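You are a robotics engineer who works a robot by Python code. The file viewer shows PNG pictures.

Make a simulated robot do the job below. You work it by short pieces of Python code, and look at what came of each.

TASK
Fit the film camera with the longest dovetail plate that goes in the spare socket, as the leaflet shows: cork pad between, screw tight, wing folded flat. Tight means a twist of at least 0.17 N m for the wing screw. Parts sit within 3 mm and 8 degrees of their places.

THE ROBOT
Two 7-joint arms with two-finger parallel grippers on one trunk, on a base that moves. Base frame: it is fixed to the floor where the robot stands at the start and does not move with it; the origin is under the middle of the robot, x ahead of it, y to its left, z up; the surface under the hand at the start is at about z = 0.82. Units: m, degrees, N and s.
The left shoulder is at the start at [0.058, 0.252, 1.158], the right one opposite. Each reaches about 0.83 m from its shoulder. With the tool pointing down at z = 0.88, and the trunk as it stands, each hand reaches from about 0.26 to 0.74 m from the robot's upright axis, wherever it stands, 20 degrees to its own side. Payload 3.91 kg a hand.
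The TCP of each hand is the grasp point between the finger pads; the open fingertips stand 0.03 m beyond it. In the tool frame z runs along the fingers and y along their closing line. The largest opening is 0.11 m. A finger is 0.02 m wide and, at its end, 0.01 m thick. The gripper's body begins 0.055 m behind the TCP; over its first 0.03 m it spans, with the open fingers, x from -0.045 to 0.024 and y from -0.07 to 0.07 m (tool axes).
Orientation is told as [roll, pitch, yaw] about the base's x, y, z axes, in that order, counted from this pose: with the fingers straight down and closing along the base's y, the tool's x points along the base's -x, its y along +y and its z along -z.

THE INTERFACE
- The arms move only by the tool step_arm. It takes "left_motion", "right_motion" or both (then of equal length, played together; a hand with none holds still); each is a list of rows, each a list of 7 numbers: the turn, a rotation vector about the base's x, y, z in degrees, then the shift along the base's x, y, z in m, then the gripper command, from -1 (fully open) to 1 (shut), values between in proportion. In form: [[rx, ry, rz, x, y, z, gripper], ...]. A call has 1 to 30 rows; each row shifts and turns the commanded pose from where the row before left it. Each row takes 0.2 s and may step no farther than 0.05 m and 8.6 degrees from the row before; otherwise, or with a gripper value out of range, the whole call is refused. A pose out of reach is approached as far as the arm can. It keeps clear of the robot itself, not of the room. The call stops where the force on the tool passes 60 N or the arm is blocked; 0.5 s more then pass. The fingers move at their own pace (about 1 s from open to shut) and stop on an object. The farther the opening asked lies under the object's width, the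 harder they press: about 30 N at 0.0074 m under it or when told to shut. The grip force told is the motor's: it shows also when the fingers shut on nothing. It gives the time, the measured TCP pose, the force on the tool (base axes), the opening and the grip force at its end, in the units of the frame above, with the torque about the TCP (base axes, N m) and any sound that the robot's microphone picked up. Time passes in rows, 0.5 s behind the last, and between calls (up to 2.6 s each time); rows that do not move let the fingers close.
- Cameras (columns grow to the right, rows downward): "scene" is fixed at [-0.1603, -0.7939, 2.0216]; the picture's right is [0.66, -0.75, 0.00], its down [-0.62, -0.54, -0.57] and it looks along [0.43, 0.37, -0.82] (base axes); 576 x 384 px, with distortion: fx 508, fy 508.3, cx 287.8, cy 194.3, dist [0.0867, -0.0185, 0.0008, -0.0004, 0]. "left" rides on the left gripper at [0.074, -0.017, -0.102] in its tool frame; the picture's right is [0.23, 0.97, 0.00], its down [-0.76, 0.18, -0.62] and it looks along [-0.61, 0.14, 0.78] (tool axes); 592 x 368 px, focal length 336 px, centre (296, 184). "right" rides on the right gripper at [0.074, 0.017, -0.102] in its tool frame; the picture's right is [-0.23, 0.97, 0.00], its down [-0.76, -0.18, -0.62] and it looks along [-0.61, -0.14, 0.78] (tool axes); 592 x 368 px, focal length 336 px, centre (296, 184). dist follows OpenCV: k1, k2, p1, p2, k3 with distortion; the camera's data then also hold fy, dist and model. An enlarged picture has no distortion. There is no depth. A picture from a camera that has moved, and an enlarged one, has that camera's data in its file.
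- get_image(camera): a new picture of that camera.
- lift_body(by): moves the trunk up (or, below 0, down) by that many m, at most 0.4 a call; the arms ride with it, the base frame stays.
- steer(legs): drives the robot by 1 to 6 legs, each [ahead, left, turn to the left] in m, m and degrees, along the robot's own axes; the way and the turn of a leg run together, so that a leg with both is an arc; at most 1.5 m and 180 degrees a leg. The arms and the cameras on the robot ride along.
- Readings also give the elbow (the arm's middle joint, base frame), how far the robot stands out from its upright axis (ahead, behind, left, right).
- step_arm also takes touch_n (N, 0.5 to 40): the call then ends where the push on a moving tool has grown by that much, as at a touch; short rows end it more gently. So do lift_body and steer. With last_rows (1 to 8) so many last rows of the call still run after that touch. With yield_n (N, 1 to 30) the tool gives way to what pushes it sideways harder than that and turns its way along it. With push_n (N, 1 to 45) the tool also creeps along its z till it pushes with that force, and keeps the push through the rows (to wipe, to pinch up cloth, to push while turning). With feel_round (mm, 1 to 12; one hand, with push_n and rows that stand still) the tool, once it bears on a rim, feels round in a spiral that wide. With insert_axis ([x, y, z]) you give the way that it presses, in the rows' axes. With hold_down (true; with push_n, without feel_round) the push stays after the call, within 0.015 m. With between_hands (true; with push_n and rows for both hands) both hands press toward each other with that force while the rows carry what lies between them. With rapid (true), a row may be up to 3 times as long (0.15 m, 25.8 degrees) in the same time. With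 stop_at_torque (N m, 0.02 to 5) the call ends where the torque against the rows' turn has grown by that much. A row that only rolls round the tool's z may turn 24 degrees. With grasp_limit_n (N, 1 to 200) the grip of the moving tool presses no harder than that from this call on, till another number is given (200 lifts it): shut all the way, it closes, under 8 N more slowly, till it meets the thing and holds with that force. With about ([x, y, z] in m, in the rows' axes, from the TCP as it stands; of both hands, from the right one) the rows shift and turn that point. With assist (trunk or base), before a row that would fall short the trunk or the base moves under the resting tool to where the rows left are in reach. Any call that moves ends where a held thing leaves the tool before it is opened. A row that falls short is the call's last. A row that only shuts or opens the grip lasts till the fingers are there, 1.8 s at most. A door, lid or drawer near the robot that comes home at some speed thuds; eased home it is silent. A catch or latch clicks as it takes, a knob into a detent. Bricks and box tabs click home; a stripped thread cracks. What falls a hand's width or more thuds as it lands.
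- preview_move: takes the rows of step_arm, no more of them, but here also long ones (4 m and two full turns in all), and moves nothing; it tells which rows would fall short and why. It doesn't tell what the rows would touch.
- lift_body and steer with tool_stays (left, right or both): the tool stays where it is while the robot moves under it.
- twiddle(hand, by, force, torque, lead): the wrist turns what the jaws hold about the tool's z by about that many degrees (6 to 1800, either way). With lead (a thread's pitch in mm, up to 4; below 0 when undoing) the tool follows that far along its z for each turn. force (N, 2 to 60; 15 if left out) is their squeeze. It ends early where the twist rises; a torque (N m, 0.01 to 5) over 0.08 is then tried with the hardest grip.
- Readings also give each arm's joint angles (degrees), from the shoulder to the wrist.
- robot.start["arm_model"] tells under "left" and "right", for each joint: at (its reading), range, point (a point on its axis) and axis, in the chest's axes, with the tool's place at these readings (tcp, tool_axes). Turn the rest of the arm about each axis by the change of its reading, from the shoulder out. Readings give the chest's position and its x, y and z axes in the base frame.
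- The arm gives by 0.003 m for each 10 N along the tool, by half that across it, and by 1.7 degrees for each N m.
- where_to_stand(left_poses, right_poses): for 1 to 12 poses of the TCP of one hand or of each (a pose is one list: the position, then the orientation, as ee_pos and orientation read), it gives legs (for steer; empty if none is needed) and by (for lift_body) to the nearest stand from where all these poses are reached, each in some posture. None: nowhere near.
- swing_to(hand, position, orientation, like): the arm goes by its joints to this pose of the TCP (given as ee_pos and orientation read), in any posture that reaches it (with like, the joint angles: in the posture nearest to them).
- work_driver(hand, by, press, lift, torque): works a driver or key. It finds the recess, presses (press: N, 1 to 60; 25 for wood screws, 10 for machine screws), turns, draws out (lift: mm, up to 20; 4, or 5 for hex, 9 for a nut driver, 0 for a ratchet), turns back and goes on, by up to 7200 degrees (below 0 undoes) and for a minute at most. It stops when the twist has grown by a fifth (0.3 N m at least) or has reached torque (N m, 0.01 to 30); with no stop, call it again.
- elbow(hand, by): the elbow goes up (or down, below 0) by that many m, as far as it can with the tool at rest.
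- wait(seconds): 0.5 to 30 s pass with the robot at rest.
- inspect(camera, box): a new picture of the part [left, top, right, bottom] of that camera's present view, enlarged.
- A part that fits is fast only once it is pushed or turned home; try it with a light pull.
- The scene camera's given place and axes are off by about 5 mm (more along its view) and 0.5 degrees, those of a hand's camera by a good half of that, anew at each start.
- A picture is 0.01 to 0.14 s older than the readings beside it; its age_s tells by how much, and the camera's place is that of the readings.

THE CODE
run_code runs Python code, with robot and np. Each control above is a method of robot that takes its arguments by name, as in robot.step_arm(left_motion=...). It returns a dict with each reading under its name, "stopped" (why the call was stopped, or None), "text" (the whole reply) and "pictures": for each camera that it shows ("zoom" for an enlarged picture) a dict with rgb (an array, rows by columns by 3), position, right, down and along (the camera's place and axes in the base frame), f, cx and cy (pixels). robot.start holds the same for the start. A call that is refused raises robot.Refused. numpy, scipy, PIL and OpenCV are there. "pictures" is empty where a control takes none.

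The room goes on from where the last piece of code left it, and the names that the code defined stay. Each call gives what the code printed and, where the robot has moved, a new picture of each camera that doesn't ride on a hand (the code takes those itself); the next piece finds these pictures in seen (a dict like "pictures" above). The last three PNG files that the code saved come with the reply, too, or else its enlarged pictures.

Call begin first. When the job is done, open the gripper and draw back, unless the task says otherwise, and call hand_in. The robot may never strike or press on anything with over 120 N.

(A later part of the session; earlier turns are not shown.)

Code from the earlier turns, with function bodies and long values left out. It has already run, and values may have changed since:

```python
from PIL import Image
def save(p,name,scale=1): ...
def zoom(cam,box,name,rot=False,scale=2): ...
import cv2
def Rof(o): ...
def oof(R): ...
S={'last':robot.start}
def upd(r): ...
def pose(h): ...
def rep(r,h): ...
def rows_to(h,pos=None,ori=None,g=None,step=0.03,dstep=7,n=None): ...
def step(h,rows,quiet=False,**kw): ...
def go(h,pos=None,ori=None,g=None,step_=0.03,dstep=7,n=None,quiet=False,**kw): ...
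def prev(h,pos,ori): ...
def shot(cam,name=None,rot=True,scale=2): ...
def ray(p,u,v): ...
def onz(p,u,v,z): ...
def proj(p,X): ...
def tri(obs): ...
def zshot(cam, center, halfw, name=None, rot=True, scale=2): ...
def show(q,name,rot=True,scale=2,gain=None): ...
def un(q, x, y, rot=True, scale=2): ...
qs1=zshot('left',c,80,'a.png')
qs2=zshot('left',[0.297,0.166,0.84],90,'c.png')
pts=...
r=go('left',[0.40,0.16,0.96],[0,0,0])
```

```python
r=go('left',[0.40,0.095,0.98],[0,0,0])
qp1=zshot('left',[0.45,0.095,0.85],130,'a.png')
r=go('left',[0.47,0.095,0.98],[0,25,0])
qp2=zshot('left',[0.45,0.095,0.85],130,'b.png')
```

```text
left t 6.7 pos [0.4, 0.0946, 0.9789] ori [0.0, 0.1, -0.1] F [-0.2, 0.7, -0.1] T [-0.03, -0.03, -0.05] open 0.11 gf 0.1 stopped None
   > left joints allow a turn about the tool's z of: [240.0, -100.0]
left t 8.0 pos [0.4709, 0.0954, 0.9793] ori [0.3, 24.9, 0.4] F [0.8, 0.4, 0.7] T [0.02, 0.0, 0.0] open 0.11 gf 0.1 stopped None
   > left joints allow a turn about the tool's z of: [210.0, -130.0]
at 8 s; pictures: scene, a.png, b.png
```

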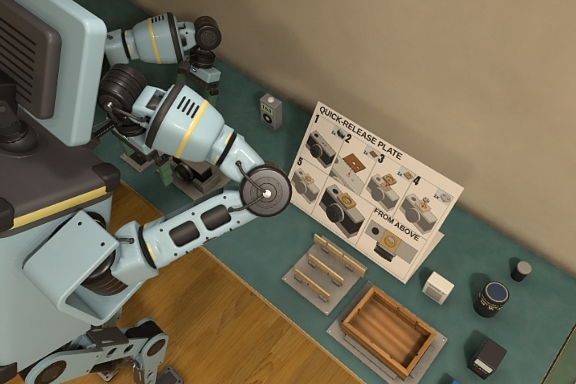

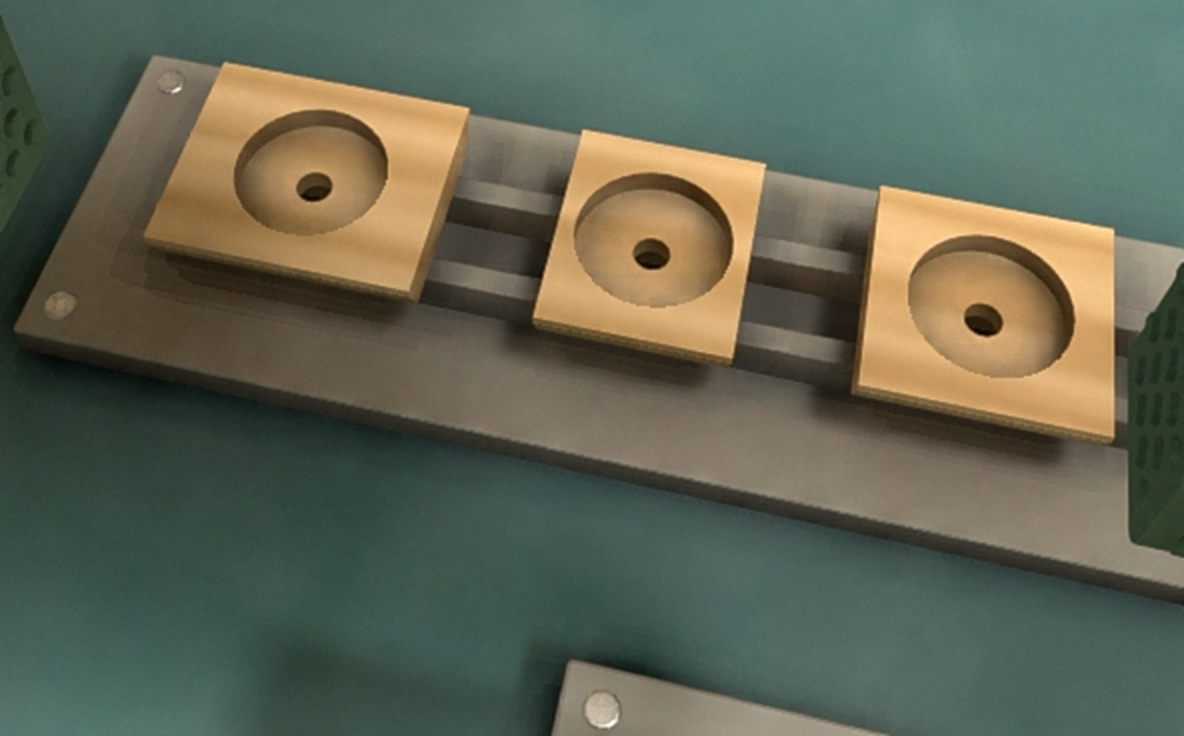

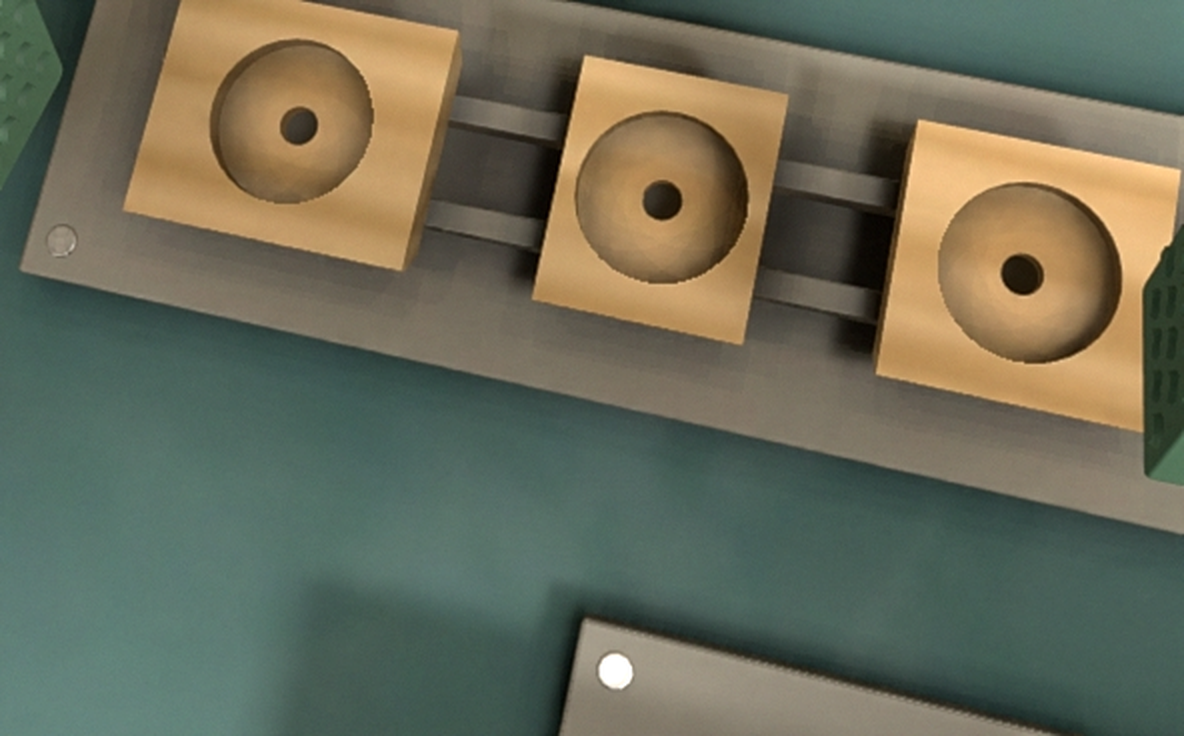

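```python
P=dict(A_nl=((145,238),(124,211)),A_nr=((412,293),(402,270)),A_fr=((469,108),(459,30)),
B_nl=((533,318),(532,299)),B_nr=((731,359),(742,344)),B_fr=((766,164),(788,95)),B_fl=((583,130),(585,55)),
C_nl=((857,387),(877,374)),C_fl=((881,186),(918,120)),C_fr=((1114,228),(1180,170)),rivet=((603,709),(616,671)),rivet2=((60,305),(61,240)))
XP={}
for k,(u1,u2) in P.items():
    X,e=tri([un(qp1,*u1),un(qp2,*u2)]); XP[k]=X; print(k,X.round(4),np.round(e,4))
print('A',np.linalg.norm(XP['A_nl']-XP['A_nr']),np.linalg.norm(XP['A_fr']-XP['A_nr']))
print('B',np.linalg.norm(XP['B_nl']-XP['B_nr']),np.linalg.norm(XP['B_fr']-XP['B_nr']))
print('C',np.linalg.norm(XP['C_fl']-XP['C_fr']),np.linalg.norm(XP['C_fl']-XP['C_nl']))
```

```text
A_nl [0.4591 0.1797 0.8468] [0. 0.]
A_nr [0.4592 0.1295 0.8464] [0.0002 0.0002]
A_fr [0.5016 0.1296 0.8467] [0.0001 0.0001]
B_nl [0.459  0.1071 0.8465] [0. 0.]
B_nr [0.459  0.072  0.8462] [0.0001 0.0001]
B_fr [0.501  0.0718 0.847 ] [0.0001 0.0001]
B_fl [0.5014 0.107  0.8466] [0. 0.]
C_nl [0.4589 0.0502 0.8456] [0.0002 0.0002]
C_fl [0.501  0.0501 0.8468] [0. 0.]
C_fr [0.5008 0.008  0.8473] [0.0001 0.0001]
rivet [0.4026 0.0825 0.8267] [0.0001 0.0001]
rivet2 [0.4524 0.1983 0.8268] [0.0002 0.0002]
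A 0.0502030434714565 0.04236377761496074
B 0.03510925610919861 0.041992092555725745
C 0.04213133566315226 0.04211713060051216
at 8 s; pictures: none, as the robot has not moved
```

```python
prev('right',[0.17,-0.36,1.10],[0,0,0])
r=go('right',[0.17,-0.36,1.10],[0,0,0])
print(r['right_elbow'])
r=go('left',[0.47,-0.03,0.98],[0,25,0])
qd2=zshot('left',[0.48,-0.035,0.84],110,'b.png')
r=go('left',[0.41,-0.03,0.96],[0,0,0])
qd1=zshot('left',[0.48,-0.035,0.84],110,'a.png')
```

```text
every row is in reach
right t 10.3 pos [0.1716, -0.3611, 1.0989] ori [0.0, 0.2, 0.0] F [0.0, 0.1, 0.0] T [0.02, -0.01, 0.03] open 0.11 gf 0.1 stopped None
   > right joints allow a turn about the tool's z of: [290.0, -40.0]
[-0.0095, -0.5848, 1.173]
left t 11.4 pos [0.4711, 0.0278, 0.9806] ori [-0.1, 24.9, -0.1] F [0.1, 0.5, -0.2] T [0.03, 0.02, 0.03] open 0.11 gf 0.0 stopped None
   > left hand out of reach, approached as far as the arm can: row 3 (row 3: the arm is stretched; short by 0.009 m and 0.0 degrees)
   > left joints allow a turn about the tool's z of: [200.0, 0.0]
left t 13.0 pos [0.4069, -0.029, 0.9601] ori [0.2, 0.0, 0.0] F [0.9, -0.3, -0.7] T [-0.04, 0.02, 0.02] open 0.11 gf 0.1 stopped None
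   > left joints allow a turn about the tool's z of: [240.0, -100.0]
at 13 s; pictures: scene, b.png, a.png
```

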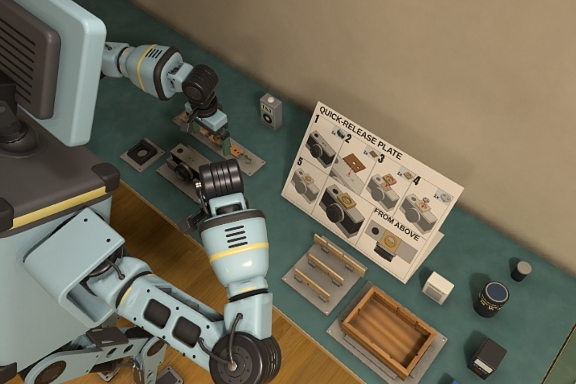

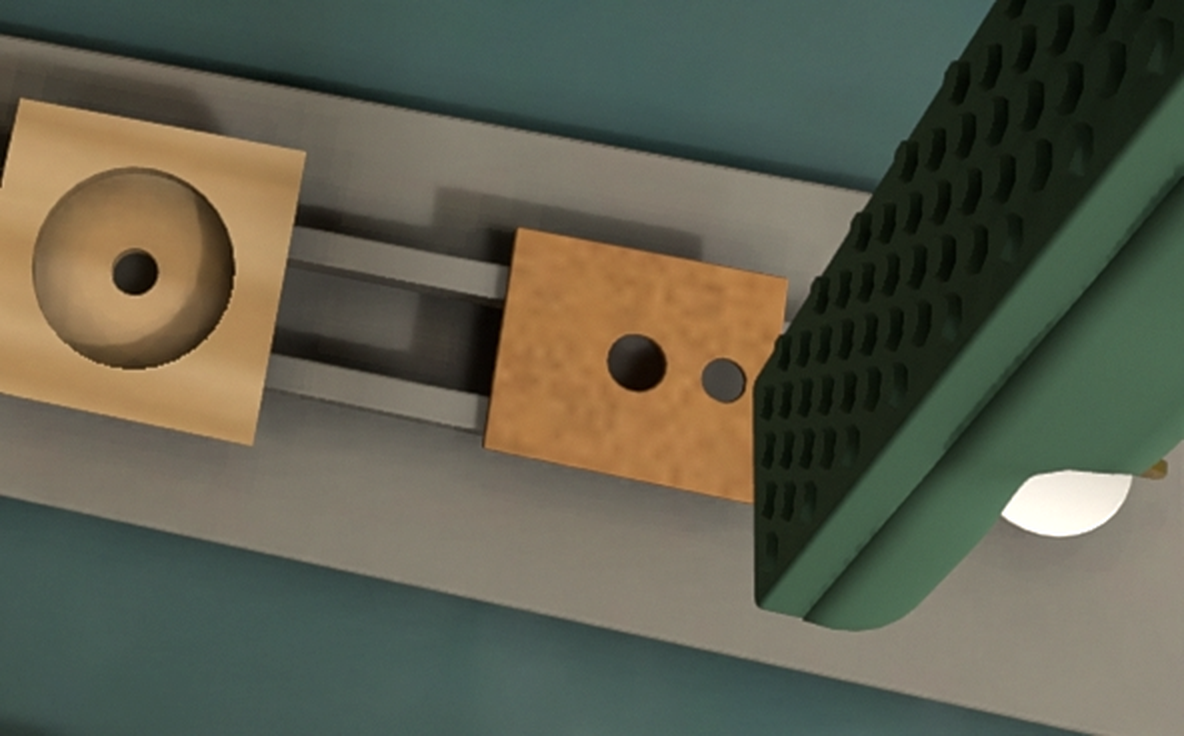

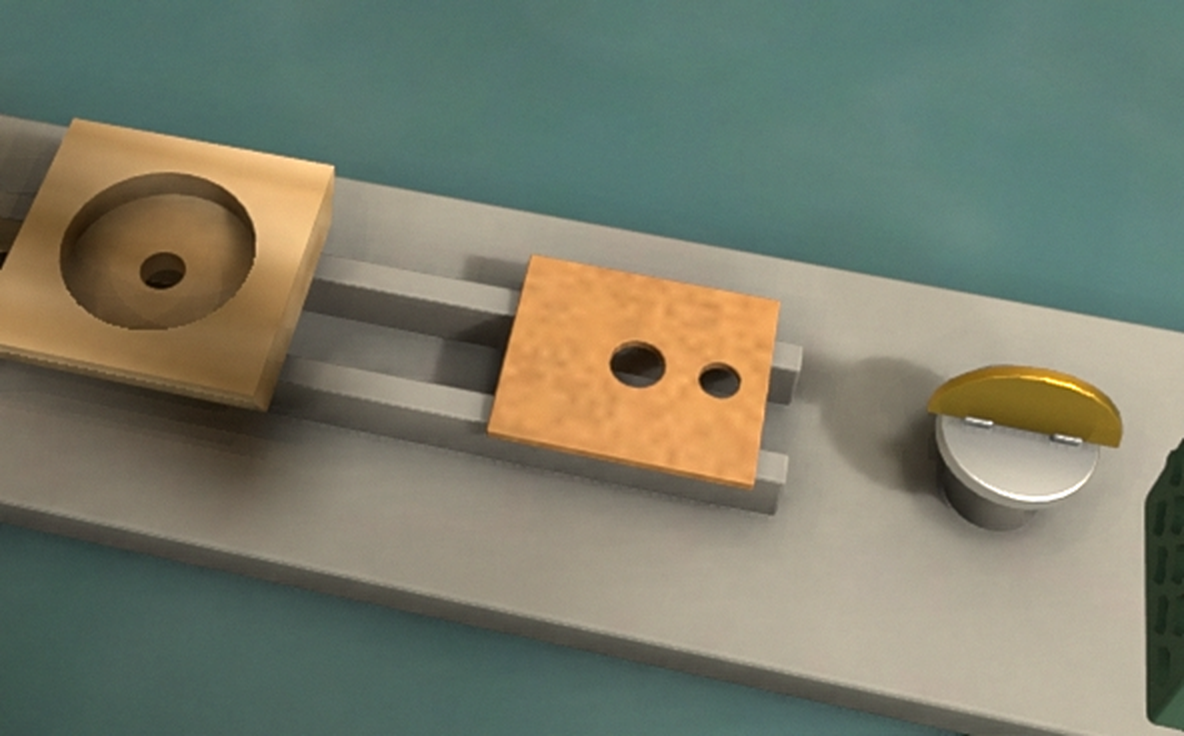

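```python
P=dict(pad_fl=((533,255),(517,227)),pad_fr=((779,301),(788,278)),pad_nl=((488,431),(484,446)),big=((637,364),(636,362)),small=((719,380),(723,380)),C_fr=((335,166),(306,152)),C_fl=((73,118),(20,98)),C_nr=((261,399),(252,446)),railfar=((517,316),(502,298)))
for k,(u1,u2) in P.items():
    X,e=tri([un(qd1,*u1),un(qd2,*u2)]); XP[k]=X; print(k,X.round(4),np.round(e,4))
r=go('left',[0.29,0.03,1.0],[0,0,0])
qc1=zshot('left',[0.325,0.035,0.895],150,'a.png')
r=go('left',[0.36,0.03,1.01],[0,25,0])
qc2=zshot('left',[0.325,0.035,0.895],150,'b.png')
```

```text
pad_fl [ 0.4982 -0.0223  0.8393] [0.0001 0.0001]
pad_fr [ 0.498  -0.0601  0.8396] [0. 0.]
pad_nl [ 0.4664 -0.0222  0.839 ] [0. 0.]
big [ 0.4822 -0.0411  0.8394] [0. 0.]
small [ 0.4821 -0.0531  0.8395] [0. 0.]
C_fr [0.5016 0.0095 0.8481] [0. 0.]
C_fl [0.5018 0.0518 0.8483] [0.0002 0.0002]
C_nr [0.4597 0.0094 0.8465] [0.0004 0.0004]
railfar [ 0.4879 -0.0219  0.8373] [0.0001 0.0001]
left t 14.6 pos [0.293, 0.0304, 1.0004] ori [0.2, 0.1, -0.1] F [0.2, 0.5, 0.3] T [0.03, -0.02, -0.01] open 0.11 gf 0.0 stopped None
   > left joints allow a turn about the tool's z of: [260.0, -80.0]
left t 16.1 pos [0.3597, 0.0304, 1.0102] ori [-0.3, 25.1, 0.0] F [-0.5, -0.6, 0.4] T [0.02, 0.03, -0.02] open 0.11 gf 0.0 stopped None
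   > left joints allow a turn about the tool's z of: [240.0, -130.0]
at 16 s; pictures: scene, a.png, b.png
```

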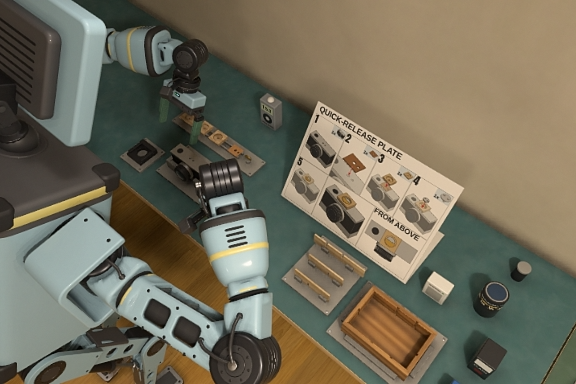

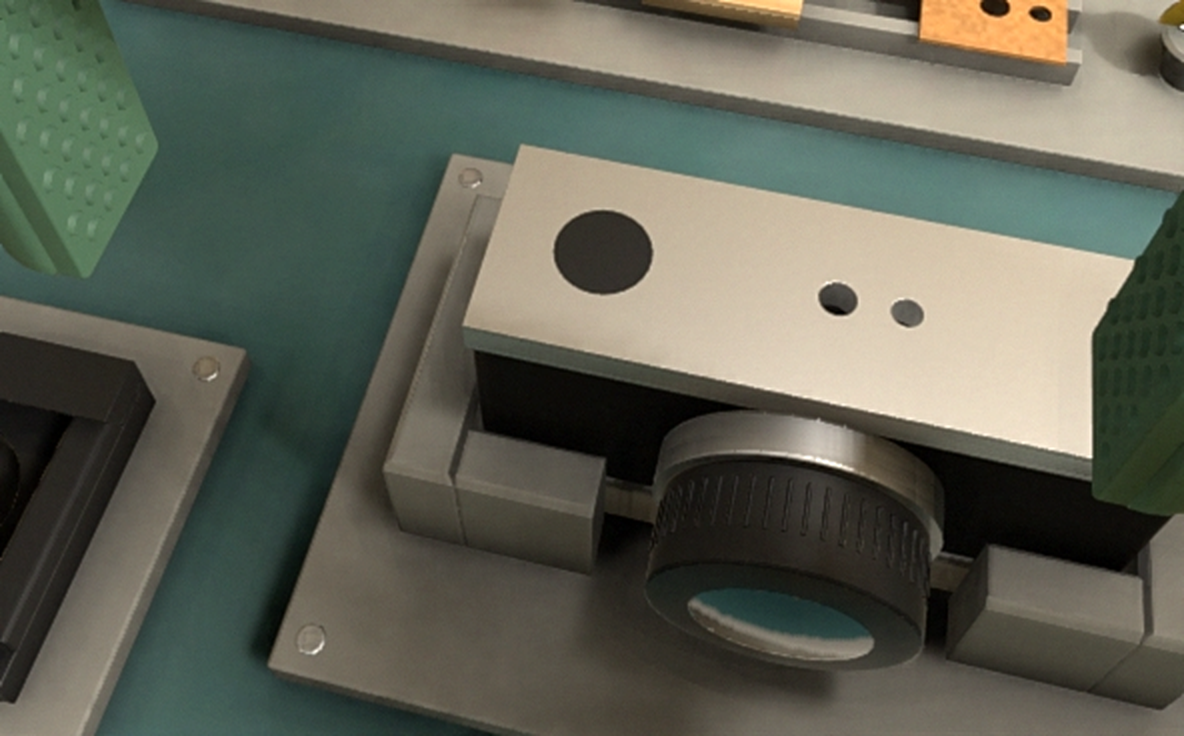

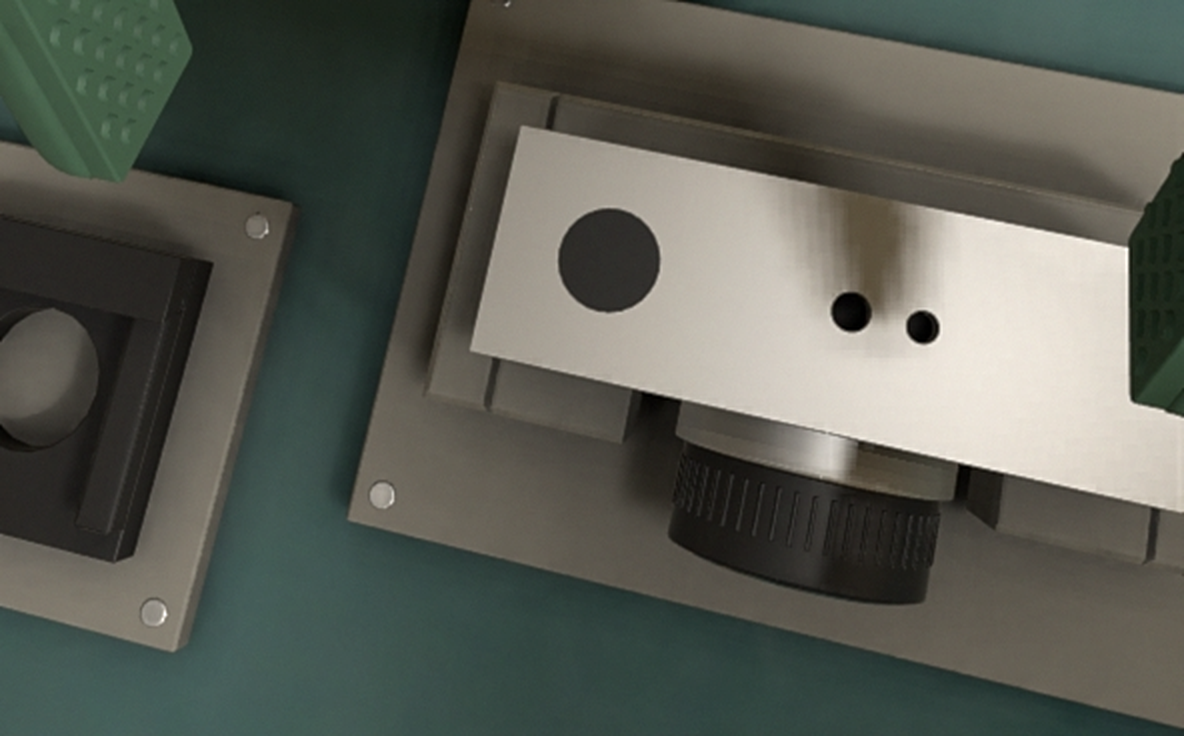

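```python
P=dict(c_big=((838,298),(851,312)),c_small=((907,312),(922,327)),c_batt=((603,251),(609,260)),c_fl=((521,145),(521,126)),c_nl=((464,326),(470,350)))
for k,(u1,u2) in P.items():
    X,e=tri([un(qc1,*u1),un(qc2,*u2)]); XP[k]=X; print(k,X.round(4),np.round(e,4))
from scipy.ndimage import map_coordinates, gaussian_filter
from scipy.optimize import least_squares
def sample(q,X,img=None):
    uv=proj(q,X); 
    if img is None: img=np.asarray(q['rgb']).astype(float).mean(2)
    return map_coordinates(img,[uv[...,1]-0.5,uv[...,0]-0.5],order=1,mode='nearest')
def circ(q,c,r,search=0.002,sign=1,img=None,it=3):
    # circle at height c[2]; sign=+1 dark inside
    c=np.array(c,float)
    if img is None: img=gaussian_filter(np.asarray(q['rgb']).astype(float).mean(2),0.7)
    th=np.linspace(0,2*np.pi,72,endpoint=False); D=np.stack([np.cos(th),np.sin(th),0*th],-1)
    for i in range(it):
        rr=np.linspace(max(r-search,0.0003),r+search,81)
        v=sample(q,c+D[:,None,:]*rr[None,:,None],img)
        g=gaussian_filter(np.gradient(v,axis=1),(0,1.5))*sign
        k=g.argmax(1); pts=c[:2]+D[:,:2]*rr[k][:,None]
        s=least_squares(lambda x:np.linalg.norm(pts-x[:2],axis=1)-x[2],[c[0],c[1],r],loss='cauchy',f_scale=0.0001,x_scale=0.001)
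        c[:2]=s.x[:2]; r=s.x[2]; search=max(search*0.6,0.0007)
    return c,r,float(np.median(np.abs(s.fun)))
def ortho(q,c,half,name=None,ppm=None,marks=(),gain=None):
    # top view: up=+x, left=+y
    n=900; t=np.linspace(half,-half,n)
    X=np.zeros((n,n,3)); X[...,0]=c[0]+t[:,None]; X[...,1]=c[1]+t[None,:]; X[...,2]=c[2]
    uv=proj(q,X).astype(np.float32)-0.5
    a=cv2.remap(np.asarray(q['rgb']).astype(np.uint8),uv[...,0],uv[...,1],cv2.INTER_CUBIC).astype(float)
    if gain is None: gain=max(1,min(3,235/np.percentile(a,99.5)))
    a=np.ascontiguousarray(np.clip(a*gain,0,255).astype(np.uint8))
    k=(n-1)/(2*half)
    for m in marks:
        x,y,r=m[:3]; col=m[3] if len(m)>3 else (255,0,0)
        cv2.circle(a,(int(round((half-(y-c[1]))*k*16)),int(round((half-(x-c[0]))*k*16))),int(round(r*k*16)),col,1,cv2.LINE_AA,4)
    if name: Image.fromarray(a).save(name)
    return a
for q in (qc1,qc2):
    for k,r_ in (('c_big',0.0034),('c_small',0.0028),('c_batt',0.009)):
        c,rr,e=circ(q,XP[k],r_); print(k,c.round(5),round(rr,5),round(e,5))
```

```text
c_big [ 0.3451 -0.0053  0.9007] [0.0009 0.0009]
c_small [ 0.3451 -0.0173  0.9005] [0.0009 0.0009]
c_batt [0.3452 0.0366 0.9009] [0.0009 0.0009]
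c_fl [0.365  0.057  0.9005] [0.0008 0.0008]
c_nl [0.3253 0.057  0.9002] [0.0008 0.0008]
c_big [ 0.34483 -0.00448  0.90065] 0.00332 5e-05
c_small [ 0.34482 -0.01651  0.90045] 0.00275 5e-05
c_batt [0.34509 0.03751 0.90085] 0.00886 3e-05
c_big [ 0.34509 -0.00635  0.90065] 0.00331 5e-05
c_small [ 0.34508 -0.01838  0.90045] 0.00271 4e-05
c_batt [0.34521 0.03572 0.90085] 0.00888 3e-05
at 16 s; pictures: none, as the robot has not moved
```

```python
def camq(q): return np.array(q['position']), np.stack([q['right'],q['down'],q['along']],1)
print(camq(qc2),qc2['age_s'])
for i in range(3):
    r=upd(robot.wait(seconds=0.5)); rep(r,'left'); print(r['left_joint angles'],r['chest position'],r['robot x, y, heading'])
    q=zshot('left',[0.325,0.035,0.895],150); print(q['position'],q['along'],q['cx'],q['cy'])
    c,rr,e=circ(q,XP['c_batt'],0.009); print(c.round(5),round(rr,5),round(e,5))
```

```text
(array([0.3369, 0.0123, 1.133 ]), array([[-0.2072,  0.9541,  0.2162],
       [ 0.974 ,  0.1804,  0.1371],
       [ 0.0918,  0.2391, -0.9667]])) 0.014
left t 16.6 pos [0.3596, 0.0304, 1.0101] ori [-0.3, 25.1, 0.0] F [0.0, 0.3, 0.2] T [-0.02, 0.01, 0.01] open 0.11 gf 0.1 stopped None
[114.2, 12.3, -85.0, 76.7, 111.8, -104.6, 68.2] [-0.0698, -0.0009, 1.1668] [-0.1109, -0.0009, -0.1]
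[0.3366 0.0122 1.1329] [ 0.2174  0.1375 -0.9663] 288.1 363.1
[0.34513 0.03573 0.90085] 0.00888 3e-05
left t 17.1 pos [0.3596, 0.0304, 1.0102] ori [-0.3, 24.9, -0.1] F [0.0, 0.6, 0.6] T [0.03, 0.0, -0.01] open 0.11 gf 0.0 stopped None
[114.2, 12.3, -85.0, 76.7, 111.8, -104.6, 68.2] [-0.0698, -0.0009, 1.1668] [-0.1109, -0.0009, -0.1]
[0.3366 0.0122 1.1329] [ 0.2175  0.1375 -0.9663] 288.1 363.1
[0.34515 0.0357  0.90085] 0.00887 3e-05
left t 17.6 pos [0.3596, 0.0305, 1.0102] ori [-0.3, 24.9, -0.1] F [-0.6, 0.2, 0.0] T [0.04, -0.03, 0.01] open 0.11 gf 0.1 stopped None
[114.2, 12.3, -85.0, 76.7, 111.8, -104.6, 68.2] [-0.0698, -0.0009, 1.1668] [-0.1109, -0.0009, -0.1]
[0.3366 0.0123 1.1329] [ 0.2175  0.1376 -0.9663] 288.1 363.1
[0.34511 0.03576 0.90085] 0.00887 3e-05
at 18 s; pictures: scene, 057_zoom.png, 060_zoom.png, 063_zoom.png
```

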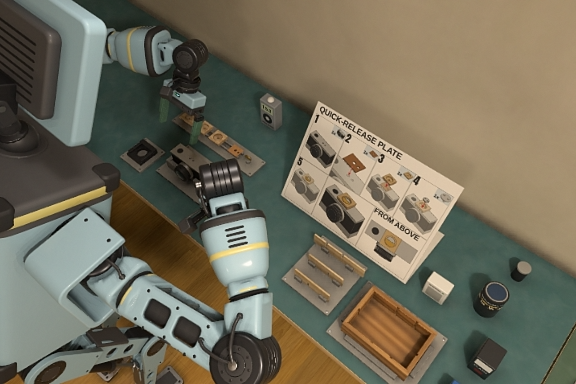

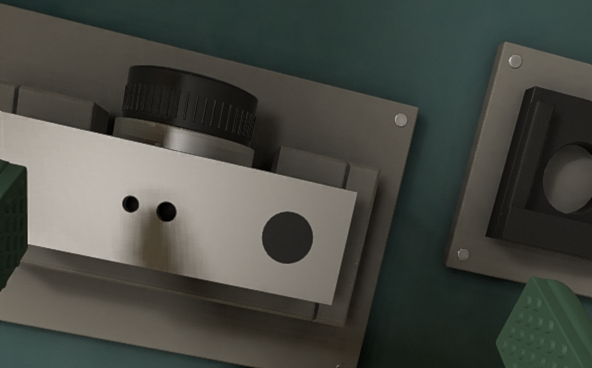

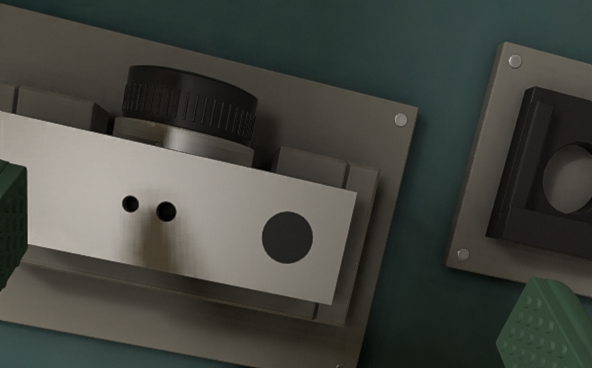

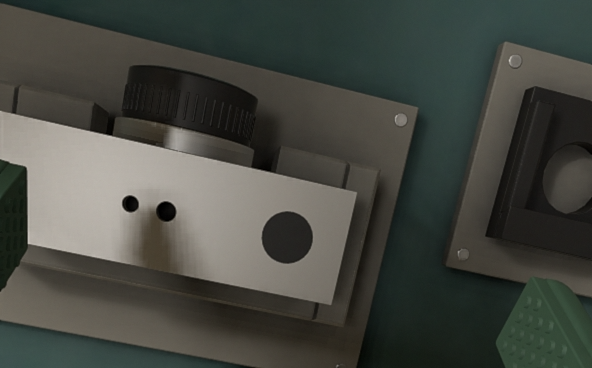

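```python
H0=np.array([0.345,-0.0054,0.9006])
VIEWS=[]
def view(tag,pos,ori,cam='left'):
    r=go(cam,pos,ori,quiet=True)
    r=upd(robot.wait(seconds=0.5))
    q=zshot(cam,H0+[0,0.012,0],100)
    out=[]
    for k,r_ in (('c_big',0.0033),('c_small',0.0027),('c_batt',0.0089)):
        c0=XP[k].copy(); c0[2]=0.9006
        if k=='c_big': 
            pass
        c,rr,e=circ(q,c0+OFF,r_,search=0.002); out.append((c,rr,e))
    VIEWS.append(dict(tag=tag,q=q,r=r,out=out))
    print(tag,r[cam+'_ee_pos'],r[cam+'_orientation'],' | '.join('%.1f %.1f r%.2f e%.2f'%(c[0]*1e3,c[1]*1e3,rr*1e3,e*1e3) for c,rr,e in out))
    return q
OFF=np.zeros(3)
q=view('a',[0.32,0.01,0.98],[0,0,0])
q=view('b',[0.32,0.02,0.98],[0,0,0])
q=view('c',[0.32,0.01,0.98],[0,0,0])
q=view('d',[0.33,0.01,0.96],[0,0,0])
q=view('e',[0.33,0.02,0.98],[0,0,-45])
q=view('f',[0.345,0.035,0.98],[0,0,-90]); show(q,'a.png')
print(S['last']['text'])
```

```text
a [0.3192, 0.0091, 0.9782] [-0.1, 0.0, 0.2] 344.6 -5.6 r3.34 e0.02 | 344.5 -17.6 r2.76 e0.03 | 345.0 36.3 r8.89 e0.02
b [0.3193, 0.0192, 0.9806] [-0.1, 0.0, 0.2] 343.3 -4.9 r3.36 e0.03 | 343.2 -16.9 r2.77 e0.03 | 343.5 37.0 r8.89 e0.02
c [0.3204, 0.0117, 0.9798] [-0.1, 0.1, 0.2] 344.5 -5.8 r3.36 e0.02 | 344.4 -17.8 r2.77 e0.04 | 344.8 36.2 r8.90 e0.02
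d [0.3306, 0.0079, 0.9608] [0.3, -0.2, -0.2] 344.9 -4.8 r3.37 e0.03 | 344.8 -16.8 r2.79 e0.02 | 345.2 37.3 r8.94 e0.02
e [0.331, 0.0209, 0.9787] [-0.1, 0.1, -45.2] 344.4 -4.2 r3.37 e0.03 | 344.3 -16.2 r2.79 e0.02 | 344.6 37.8 r8.92 e0.02
f [0.3445, 0.0339, 0.9785] [-0.2, 0.1, -89.9] 343.7 -4.8 r3.38 e0.02 | 343.7 -16.8 r2.82 e0.03 | 344.0 37.1 r8.91 e0.03
time: 27.2
left_ee_pos: [0.3445, 0.0339, 0.9785]
left_orientation: [-0.2, 0.1, -89.9]
left_force: [-0.6, 0.0, 0.3]
left_mean force: [0.03, -0.1, 0.09]
left_ft_torque: [0.02, -0.01, 0.0]
left_opening: 0.11
left_grasp_force: 0.0
left_joint angles: [116.7, 19.4, -89.8, 101.4, 92.0, -90.5, -8.0]
left_elbow: [0.2729, 0.3351, 1.1661]
right_ee_pos: [0.1712, -0.3612, 1.0991]
right_orientation: [-0.1, 0.1, -0.1]
right_force: [-0.5, 0.8, -0.4]
right_mean force: [0.15, 0.03, 0.15]
right_ft_torque: [-0.03, -0.02, 0.0]
right_opening: 0.11
right_grasp_force: 0.1
right_joint angles: [118.8, 87.0, -62.4, 139.1, -64.9, 109.9, -123.3]
right_elbow: [-0.0083, -0.5825, 1.1717]
trunk travel left (down, up): [-0.42, 0.094]
robot x, y, heading: [-0.1109, -0.0009, -0.1]
stands out: [0.525, 0.283, 0.389, 0.651]
chest position: [-0.0686, -0.0002, 1.1651]
chest axes: [[0.9075, 0.0, -0.42], [0.0, 1.0, 0.0], [0.42, 0.0, 0.9075]]
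at 27 s; pictures: scene, a.png
```

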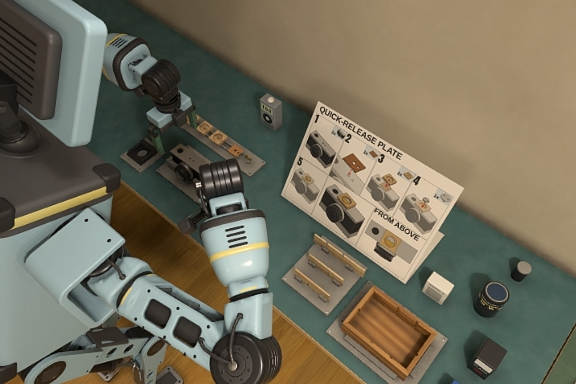

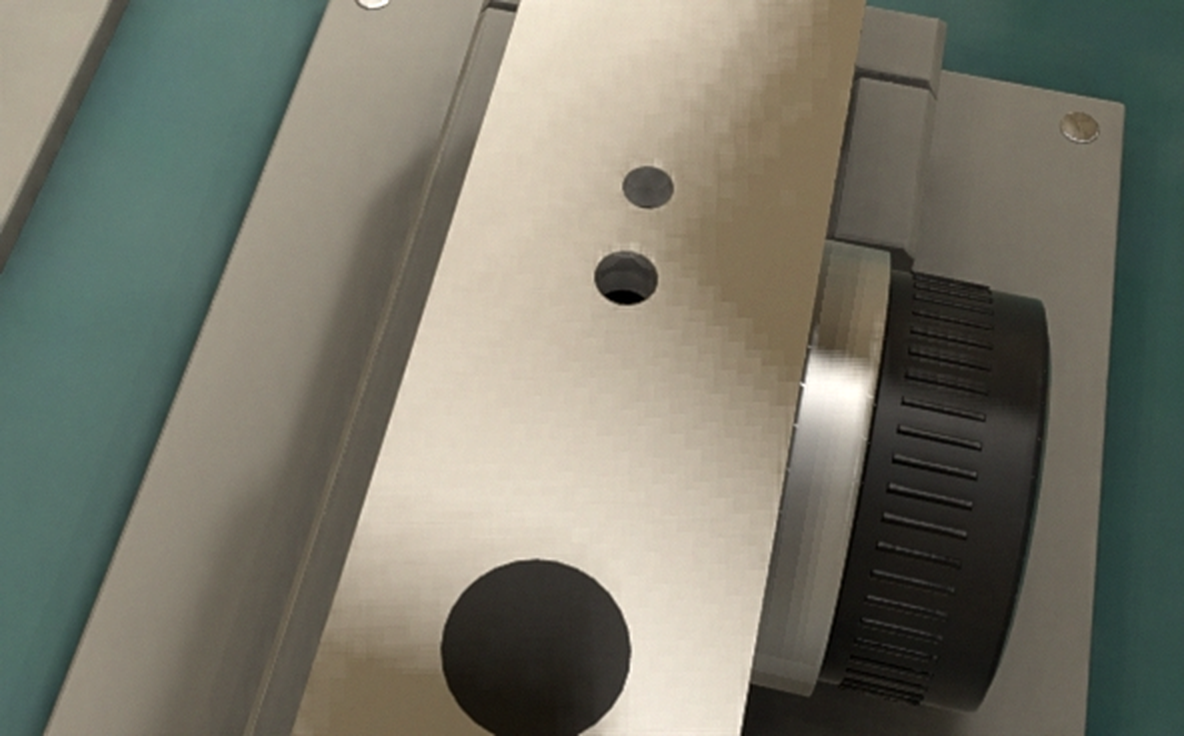

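```python
r=go('left',[0.345,0.012,0.96],[0,0,-90],quiet=True)
def meas():
    q=zshot('left',H0+[0,0.012,0],100)
    return q,[circ(q,[*XP[k][:2],0.9006],r_)[0] for k,r_ in (('c_big',0.0033),('c_small',0.0027),('c_batt',0.0089))]
def incam(q,X):
    p,R=camq(q); v=R.T@(X-p); return v
q0,cs=meas(); p0,Rr0=camq(q0); t0=pose('left')[0]
cum=np.zeros(3)
for d in [(1,0,0),(1,0,0),(1,0,0),(-1,0,0),(-1,0,0),(-1,0,0),(0,1,0),(0,1,0),(0,-1,0),(0,-1,0),(0.3,0,0),(0.3,0,0),(0,0,-2),(0,0,-2),(0,0,4)]:
    cum+=d
    r=step('left',[[0,0,0,*(np.array(d)*1e-3),-1]],quiet=True)
    q,c2=meas()
    # apparent shift with the first camera pose, commanded z
    v=Rr0@incam(q,c2[0]); pz=p0[2]+cum[2]*1e-3; X=v*(0.9006-pz)/v[2]
    true=(cs[0]-p0)[:2]-X[:2]
    print(cum.round(1),'read',((np.array(r['left_ee_pos'])-t0)*1e3).round(1),r['left_orientation'],'seen',(true*1e3).round(2),'hole',(c2[0][:2]*1e3).round(1))
Image.fromarray(np.zeros((4,4,3),np.uint8)).save('n.png')
```

```text
[1. 0. 0.] read [1.  0.5 0.4] [0.2, -0.3, -90.0] seen [-0.44  2.64] hole [344.6  -5.4]
[2. 0. 0.] read [ 2.5 -1.1 -0.4] [0.2, -0.3, -90.0] seen [ 1.69 -0.33] hole [343.1  -4.6]
[3. 0. 0.] read [ 2.9 -0.5  0.7] [0.2, -0.3, -90.0] seen [-0.22  2.28] hole [345.1  -5.1]
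[2. 0. 0.] read [ 2.  -0.8  0. ] [0.2, -0.3, -89.9] seen [0.28 0.5 ] hole [345.2  -3.5]
[1. 0. 0.] read [1.8 1.  0.7] [0.2, -0.3, -89.9] seen [1.06 0.41] hole [344.2  -5. ]
[0. 0. 0.] read [0.4 0.1 0.2] [0.2, -0.3, -89.9] seen [-2.22  2.26] hole [345.3  -5.6]
[0. 1. 0.] read [-0.1 -0.1 -0.7] [0.2, -0.3, -89.9] seen [-0.07  1.02] hole [343.9  -3.5]
[0. 2. 0.] read [-0.5  2.1  0.4] [0.2, -0.3, -89.9] seen [-0.71  1.6 ] hole [343.4  -4.1]
[0. 1. 0.] read [-0.1  1.9 -2.3] [0.1, -0.3, -89.9] seen [-2.51  3.93] hole [344.9  -5.2]
[0. 0. 0.] read [0.  0.4 0.1] [0.2, -0.3, -89.9] seen [-0.3  -0.09] hole [343.5  -5.2]
[0.3 0.  0. ] read [ 0.   0.7 -0.1] [0.2, -0.3, -89.9] seen [-0.35  0.48] hole [343.5  -5.5]
[0.6 0.  0. ] read [-0.1  0.7 -0.2] [0.2, -0.3, -89.9] seen [-0.38  0.51] hole [343.5  -5.5]
[ 0.6  0.  -2. ] read [ 0.8 -0.6 -1.5] [0.2, -0.3, -90.0] seen [0.01 2.61] hole [343.7  -5.3]
[ 0.6  0.  -4. ] read [ 0.8 -0.9 -3.7] [0.1, -0.3, -89.9] seen [-1.52  2.41] hole [344.   -5.1]
[0.6 0.  0. ] read [ 0.7 -0.9 -0.9] [0.2, -0.3, -89.9] seen [0.02 0.25] hole [343.3  -4.5]
at 36 s; pictures: scene
```

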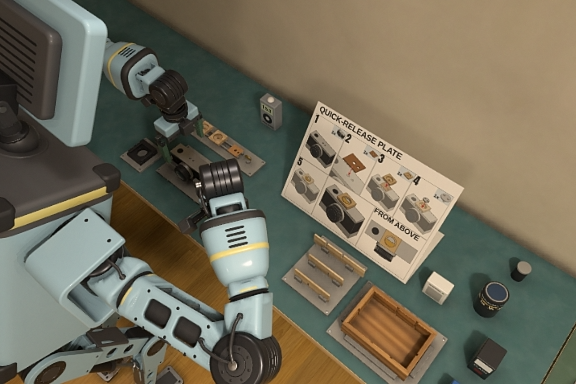

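```python
def shift(a,b,box):
    x0,y0,x1,y1=box
    A=a[y0:y1,x0:x1].astype(np.float32).mean(2);B=b[y0:y1,x0:x1].astype(np.float32).mean(2)
    w=np.eye(2,3,dtype=np.float32)
    try: _,w=cv2.findTransformECC(A,B,w,cv2.MOTION_TRANSLATION,(3,100,1e-6),None,3)
    except Exception as e: return np.array([np.nan,np.nan])
    return w[:,2]
pa=shot('left','a.png',rot=False); u,v=proj(pa,H0).astype(int); print(u,v)
for d in [(1,0,0),(1,0,0),(-1,0,0),(-1,0,0),(0,0,0),(0,0,0)]:
    r=step('left',[[0,0,0,*(np.array(d)*1e-3),-1]],quiet=True)
    for j in range(3):
        pb=shot('left')
        print(d,r['time'],r['left_ee_pos'],pb['position'],pb['along'],'hole px',shift(pa['rgb'],pb['rgb'],(u-25,v-25,u+25,v+35)).round(2),'body px',shift(pa['rgb'],pb['rgb'],(150,240,205,285)).round(2),r['left_joint angles'])
        if j<2: r=upd(robot.wait(seconds=0.5))
```

```text
287 131
(1, 0, 0) 36.2 [0.3465, 0.0119, 0.9624] [0.329  0.0861 1.0623] [ 0.145  -0.6103 -0.7787] hole px [-2.58 -0.99] body px [0.03 0.01] [114.6, 16.0, -90.5, 98.6, 89.6, -89.1, -7.3]
(1, 0, 0) 36.7 [0.3464, 0.0118, 0.9623] [0.3289 0.0861 1.0622] [ 0.1452 -0.6103 -0.7787] hole px [-2.48 -1.04] body px [-0.01 -0.02] [114.6, 16.0, -90.5, 98.6, 89.6, -89.1, -7.3]
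(1, 0, 0) 37.2 [0.3464, 0.0119, 0.9623] [0.3289 0.0861 1.0622] [ 0.1452 -0.6103 -0.7787] hole px [-2.51 -0.93] body px [ 0.01 -0.  ] [114.6, 16.0, -90.6, 98.6, 89.6, -89.1, -7.3]
(1, 0, 0) 37.5 [0.3464, 0.0119, 0.9623] [0.3289 0.0861 1.0622] [ 0.1452 -0.6103 -0.7787] hole px [-2.55 -0.93] body px [0.02 0.  ] [114.6, 16.0, -90.6, 98.6, 89.6, -89.1, -7.3]
(1, 0, 0) 38.0 [0.3464, 0.0119, 0.9623] [0.3289 0.0861 1.0622] [ 0.1453 -0.6103 -0.7787] hole px [-2.54 -0.89] body px [0.01 0.  ] [114.6, 16.0, -90.6, 98.6, 89.6, -89.1, -7.3]
(1, 0, 0) 38.5 [0.3464, 0.0119, 0.9623] [0.3289 0.0861 1.0622] [ 0.1453 -0.6103 -0.7787] hole px [-2.55 -0.88] body px [ 0.02 -0.  ] [114.6, 16.0, -90.6, 98.6, 89.6, -89.1, -7.3]
(-1, 0, 0) 38.8 [0.3464, 0.0119, 0.9623] [0.3289 0.0861 1.0622] [ 0.1453 -0.6103 -0.7787] hole px [-2.55 -0.9 ] body px [-0.02  0.  ] [114.6, 16.0, -90.6, 98.6, 89.6, -89.1, -7.3]
(-1, 0, 0) 39.3 [0.3464, 0.0119, 0.9623] [0.3289 0.0861 1.0622] [ 0.1453 -0.6103 -0.7787] hole px [-2.55 -0.92] body px [0.01 0.02] [114.6, 16.0, -90.6, 98.6, 89.6, -89.1, -7.3]
(-1, 0, 0) 39.8 [0.3464, 0.0119, 0.9623] [0.3289 0.0861 1.0622] [ 0.1453 -0.6103 -0.7787] hole px [-2.55 -0.94] body px [0.01 0.02] [114.6, 16.0, -90.5, 98.6, 89.6, -89.1, -7.3]
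(-1, 0, 0) 40.3 [0.3456, 0.0138, 0.9622] [0.3274 0.0866 1.0632] [ 0.1452 -0.6112 -0.778 ] hole px [-0.06 -0.34] body px [ 0.   -0.01] [114.6, 16.0, -90.5, 99.0, 89.6, -89.1, -7.0]
(-1, 0, 0) 40.8 [0.3456, 0.0139, 0.9621] [0.3275 0.0866 1.0631] [ 0.1448 -0.6112 -0.778 ] hole px [-0.13 -0.18] body px [0.01 0.  ] [114.6, 16.0, -90.5, 99.0, 89.6, -89.1, -7.0]
(-1, 0, 0) 41.3 [0.3456, 0.0139, 0.9621] [0.3275 0.0866 1.0631] [ 0.1448 -0.6112 -0.778 ] hole px [-0.14 -0.18] body px [0.01 0.  ] [114.6, 16.0, -90.5, 99.0, 89.6, -89.1, -7.0]
(0, 0, 0) 41.6 [0.3456, 0.0139, 0.9621] [0.3275 0.0866 1.0631] [ 0.1448 -0.6112 -0.778 ] hole px [-0.15 -0.2 ] body px [-0. -0.] [114.6, 16.0, -90.5, 99.0, 89.6, -89.1, -7.0]
(0, 0, 0) 42.1 [0.3456, 0.0139, 0.9621] [0.3275 0.0866 1.0631] [ 0.1448 -0.6113 -0.778 ] hole px [-0.08 -0.24] body px [-0.   -0.02] [114.6, 16.0, -90.5, 99.0, 89.6, -89.1, -7.0]
(0, 0, 0) 42.6 [0.3456, 0.0139, 0.9621] [0.3275 0.0866 1.0631] [ 0.1448 -0.6113 -0.778 ] hole px [-0.08 -0.24] body px [0.03 0.  ] [114.6, 16.0, -90.5, 99.0, 89.6, -89.1, -7.0]
(0, 0, 0) 42.9 [0.3456, 0.0139, 0.9621] [0.3275 0.0866 1.0631] [ 0.1448 -0.6113 -0.778 ] hole px [-0.07 -0.25] body px [-0.02 -0.01] [114.6, 16.0, -90.5, 99.0, 89.6, -89.1, -7.0]
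(0, 0, 0) 43.4 [0.3456, 0.0139, 0.9621] [0.3275 0.0866 1.0631] [ 0.1448 -0.6113 -0.778 ] hole px [-0.09 -0.23] body px [-0.    0.01] [114.6, 16.0, -90.5, 99.0, 89.6, -89.1, -7.0]
(0, 0, 0) 43.9 [0.3456, 0.0139, 0.9621] [0.3275 0.0866 1.0631] [ 0.1448 -0.6113 -0.778 ] hole px [-0.12 -0.22] body px [-0.01 -0.01] [114.6, 16.0, -90.5, 99.0, 89.6, -89.1, -7.0]
at 44 s; pictures: scene, a.png
```

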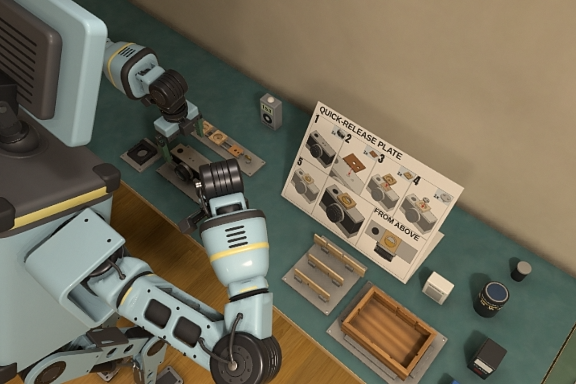

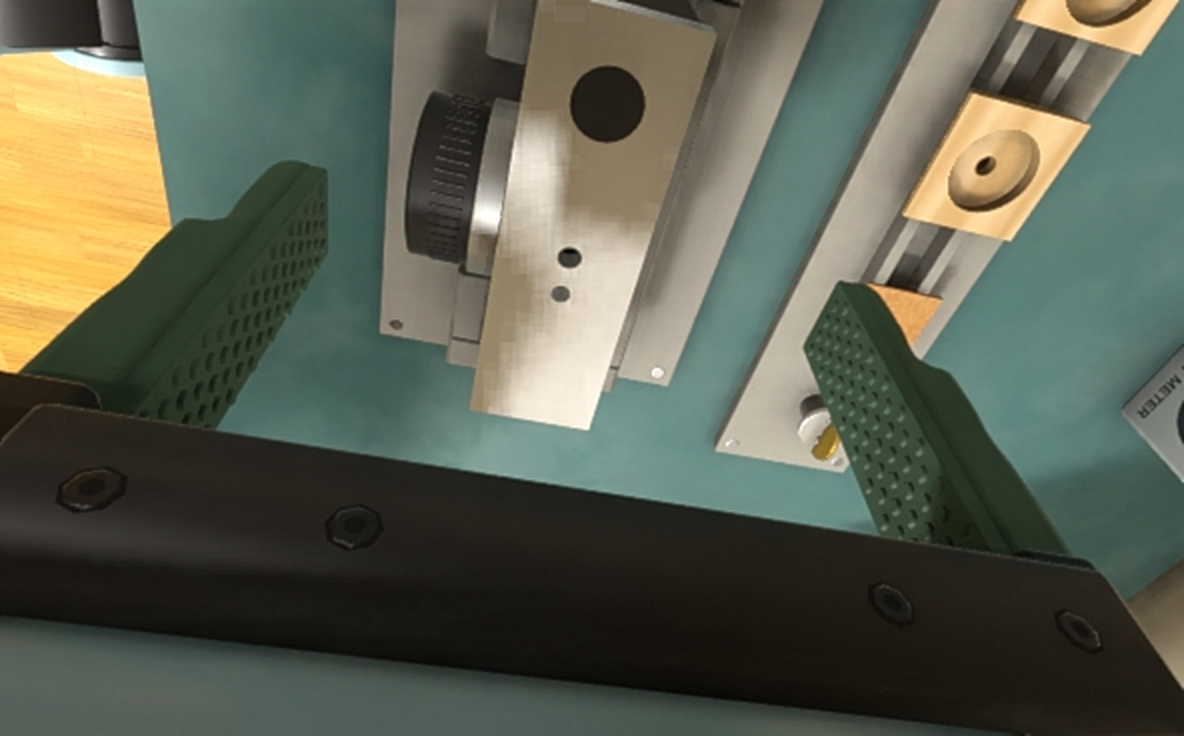

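```python
p=shot('left')
print('raw',p['position'],p['f'],p['cx'],p['cy'],circ(p,[*XP['c_big'][:2],0.9006],0.0033)[0],circ(p,[*XP['c_batt'][:2],0.9006],0.0089)[0])
for box in ([200,40,400,164],[201,41,401,165],[203,40,403,165],[230,30,380,170],[240,80,340,160]):
    q=robot.inspect(camera='left',box=box)['pictures']['zoom']
    print(box,q['position'],q['f'],q['cx'],q['cy'],circ(q,[*XP['c_big'][:2],0.9006],0.0033)[0])
Image.fromarray(np.zeros((4,4,3),np.uint8)).save('n2.png')
```

```text
raw [0.3275 0.0866 1.0631] 335.5 296.0 184.0 [ 0.34282575 -0.00452017  0.9006    ] [0.34292338 0.03750372 0.9006    ]
[200, 40, 400, 164] [0.3275 0.0866 1.0631] 993.1 284.2 426.7 [ 0.34281429 -0.0045703   0.9006    ]
[201, 41, 401, 165] [0.3275 0.0866 1.0631] 993.1 281.2 423.8 [ 0.34281791 -0.00454623  0.9006    ]
[203, 40, 403, 165] [0.3275 0.0866 1.0631] 987.7 275.4 423.9 [ 0.34281268 -0.00456115  0.9006    ]
[230, 30, 380, 170] [0.3275 0.0866 1.0631] 881.9 272.3 404.8 [ 0.34283472 -0.00456139  0.9006    ]
[240, 80, 340, 160] [0.3275 0.0866 1.0631] 1543.3 323.6 478.4 [ 0.34282017 -0.00455836  0.9006    ]
at 44 s; pictures: none, as the robot has not moved
```

```python
pa=shot('left'); 
def fixpose(q,ref): return {**q,**{k:ref[k] for k in ('position','right','down','along')}}
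c0=circ(pa,[0.3428,-0.0045,0.9006],0.0033)[0]; b0=circ(pa,[0.3429,0.0375,0.9006],0.0089)[0]
cum=np.zeros(3)
for d in [(1,0,0),(1,0,0),(1,0,0),(1,0,0),(-1,0,0),(-1,0,0),(-1,0,0),(-1,0,0),(0,1,0),(0,1,0),(0,1,0),(0,-1,0),(0,-1,0),(0,-1,0),(0.5,0,0),(0.5,0,0),(0.5,0,0),(0.5,0,0),(-2,0,0)]:
    cum+=d
    r=step('left',[[0,0,0,*(np.array(d)*1e-3),-1]],quiet=True)
    o=[]
    for j in range(2):
        pb=fixpose(shot('left'),pa)
        b=circ(pb,b0-cum*1e-3,0.0089,search=0.004)[0]; c=circ(pb,c0+b-b0,0.0033)[0]
        o.append(((c0-c)[:2]*1e3).round(2)); o.append(((b0-b)[:2]*1e3).round(2))
        if j==0: r2=upd(robot.wait(seconds=0.5))
    print(cum.round(1),r['time'],*o,r['left_joint angles'])
```

```text
[1. 0. 0.] 44.4 [ 1.49 -0.  ] [ 1.46 -0.08] [ 1.42 -0.12] [ 1.35 -0.14] [114.6, 16.0, -90.5, 98.6, 89.6, -89.1, -7.3]
[2. 0. 0.] 45.2 [ 1.39 -0.11] [ 1.33 -0.14] [2.1  0.54] [2.14 0.54] [114.6, 16.0, -90.5, 98.6, 89.6, -89.1, -7.3]
[3. 0. 0.] 46.1 [ 2.89 -0.12] [ 2.85 -0.18] [ 2.8 -0.2] [ 2.75 -0.28] [114.6, 15.9, -90.5, 98.3, 89.6, -89.1, -7.5]
[4. 0. 0.] 47.0 [3.64 0.47] [3.52 0.37] [ 4.29 -0.22] [ 4.18 -0.26] [114.6, 16.0, -90.5, 98.2, 89.6, -89.1, -7.7]
[3. 0. 0.] 48.0 [2.56 0.21] [2.52 0.11] [2.64 0.28] [2.6 0.2] [114.6, 16.0, -90.5, 98.4, 89.5, -89.2, -7.5]
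[2. 0. 0.] 48.8 [2.65 0.25] [2.64 0.2 ] [2.64 0.21] [2.61 0.16] [114.6, 16.0, -90.5, 98.4, 89.5, -89.2, -7.5]
[1. 0. 0.] 49.7 [1.15 0.22] [1.11 0.12] [1.2  0.27] [1.16 0.28] [114.6, 16.0, -90.5, 98.7, 89.5, -89.2, -7.2]
[0. 0. 0.] 50.9 [-0.49  0.22] [-0.51  0.14] [-0.19 -0.08] [-0.26 -0.21] [114.5, 16.1, -90.4, 99.1, 89.5, -89.2, -6.9]
[0. 1. 0.] 51.8 [0.01 1.25] [-0.06  1.24] [-0.09  1.26] [-0.18  1.23] [114.5, 16.2, -90.4, 99.1, 89.5, -89.2, -7.0]
[0. 2. 0.] 52.6 [-0.14  1.22] [-0.17  1.18] [-0.15  1.21] [-0.18  1.14] [114.5, 16.2, -90.4, 99.1, 89.5, -89.2, -7.0]
[0. 3. 0.] 53.5 [0.04 2.65] [0.02 2.6 ] [-0.05  2.6 ] [-0.06  2.62] [114.5, 16.5, -90.4, 99.3, 89.5, -89.2, -7.1]
[0. 2. 0.] 54.3 [-0.02  2.57] [-0.06  2.58] [-0.05  2.56] [-0.07  2.55] [114.5, 16.5, -90.4, 99.3, 89.5, -89.2, -7.1]
[0. 1. 0.] 55.2 [-0.22  1.09] [-0.2   1.03] [-0.18  1.17] [-0.2   1.05] [114.5, 16.2, -90.4, 99.1, 89.5, -89.2, -7.0]
[0. 0. 0.] 56.2 [0.42 0.35] [0.44 0.31] [0.42 0.32] [0.44 0.28] [114.5, 16.1, -90.4, 98.9, 89.5, -89.2, -7.1]
[0.5 0.  0. ] 57.0 [0.4  0.34] [0.42 0.29] [0.43 0.34] [0.45 0.31] [114.5, 16.1, -90.4, 98.9, 89.5, -89.2, -7.1]
[1. 0. 0.] 57.8 [0.42 0.36] [0.44 0.32] [0.45 0.37] [0.45 0.33] [114.5, 16.1, -90.4, 98.9, 89.5, -89.2, -7.1]
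[1.5 0.  0. ] 58.7 [1.95 0.36] [1.93 0.25] [1.89 0.26] [1.85 0.19] [114.5, 16.0, -90.4, 98.6, 89.5, -89.3, -7.4]
[2. 0. 0.] 59.5 [1.83 0.27] [1.81 0.17] [1.87 0.28] [1.87 0.21] [114.5, 16.0, -90.4, 98.6, 89.5, -89.3, -7.4]
[0. 0. 0.] 60.5 [0.47 0.27] [0.44 0.29] [0.43 0.4 ] [0.43 0.37] [114.5, 16.1, -90.3, 98.9, 89.4, -89.3, -7.1]
at 61 s; pictures: scene
```

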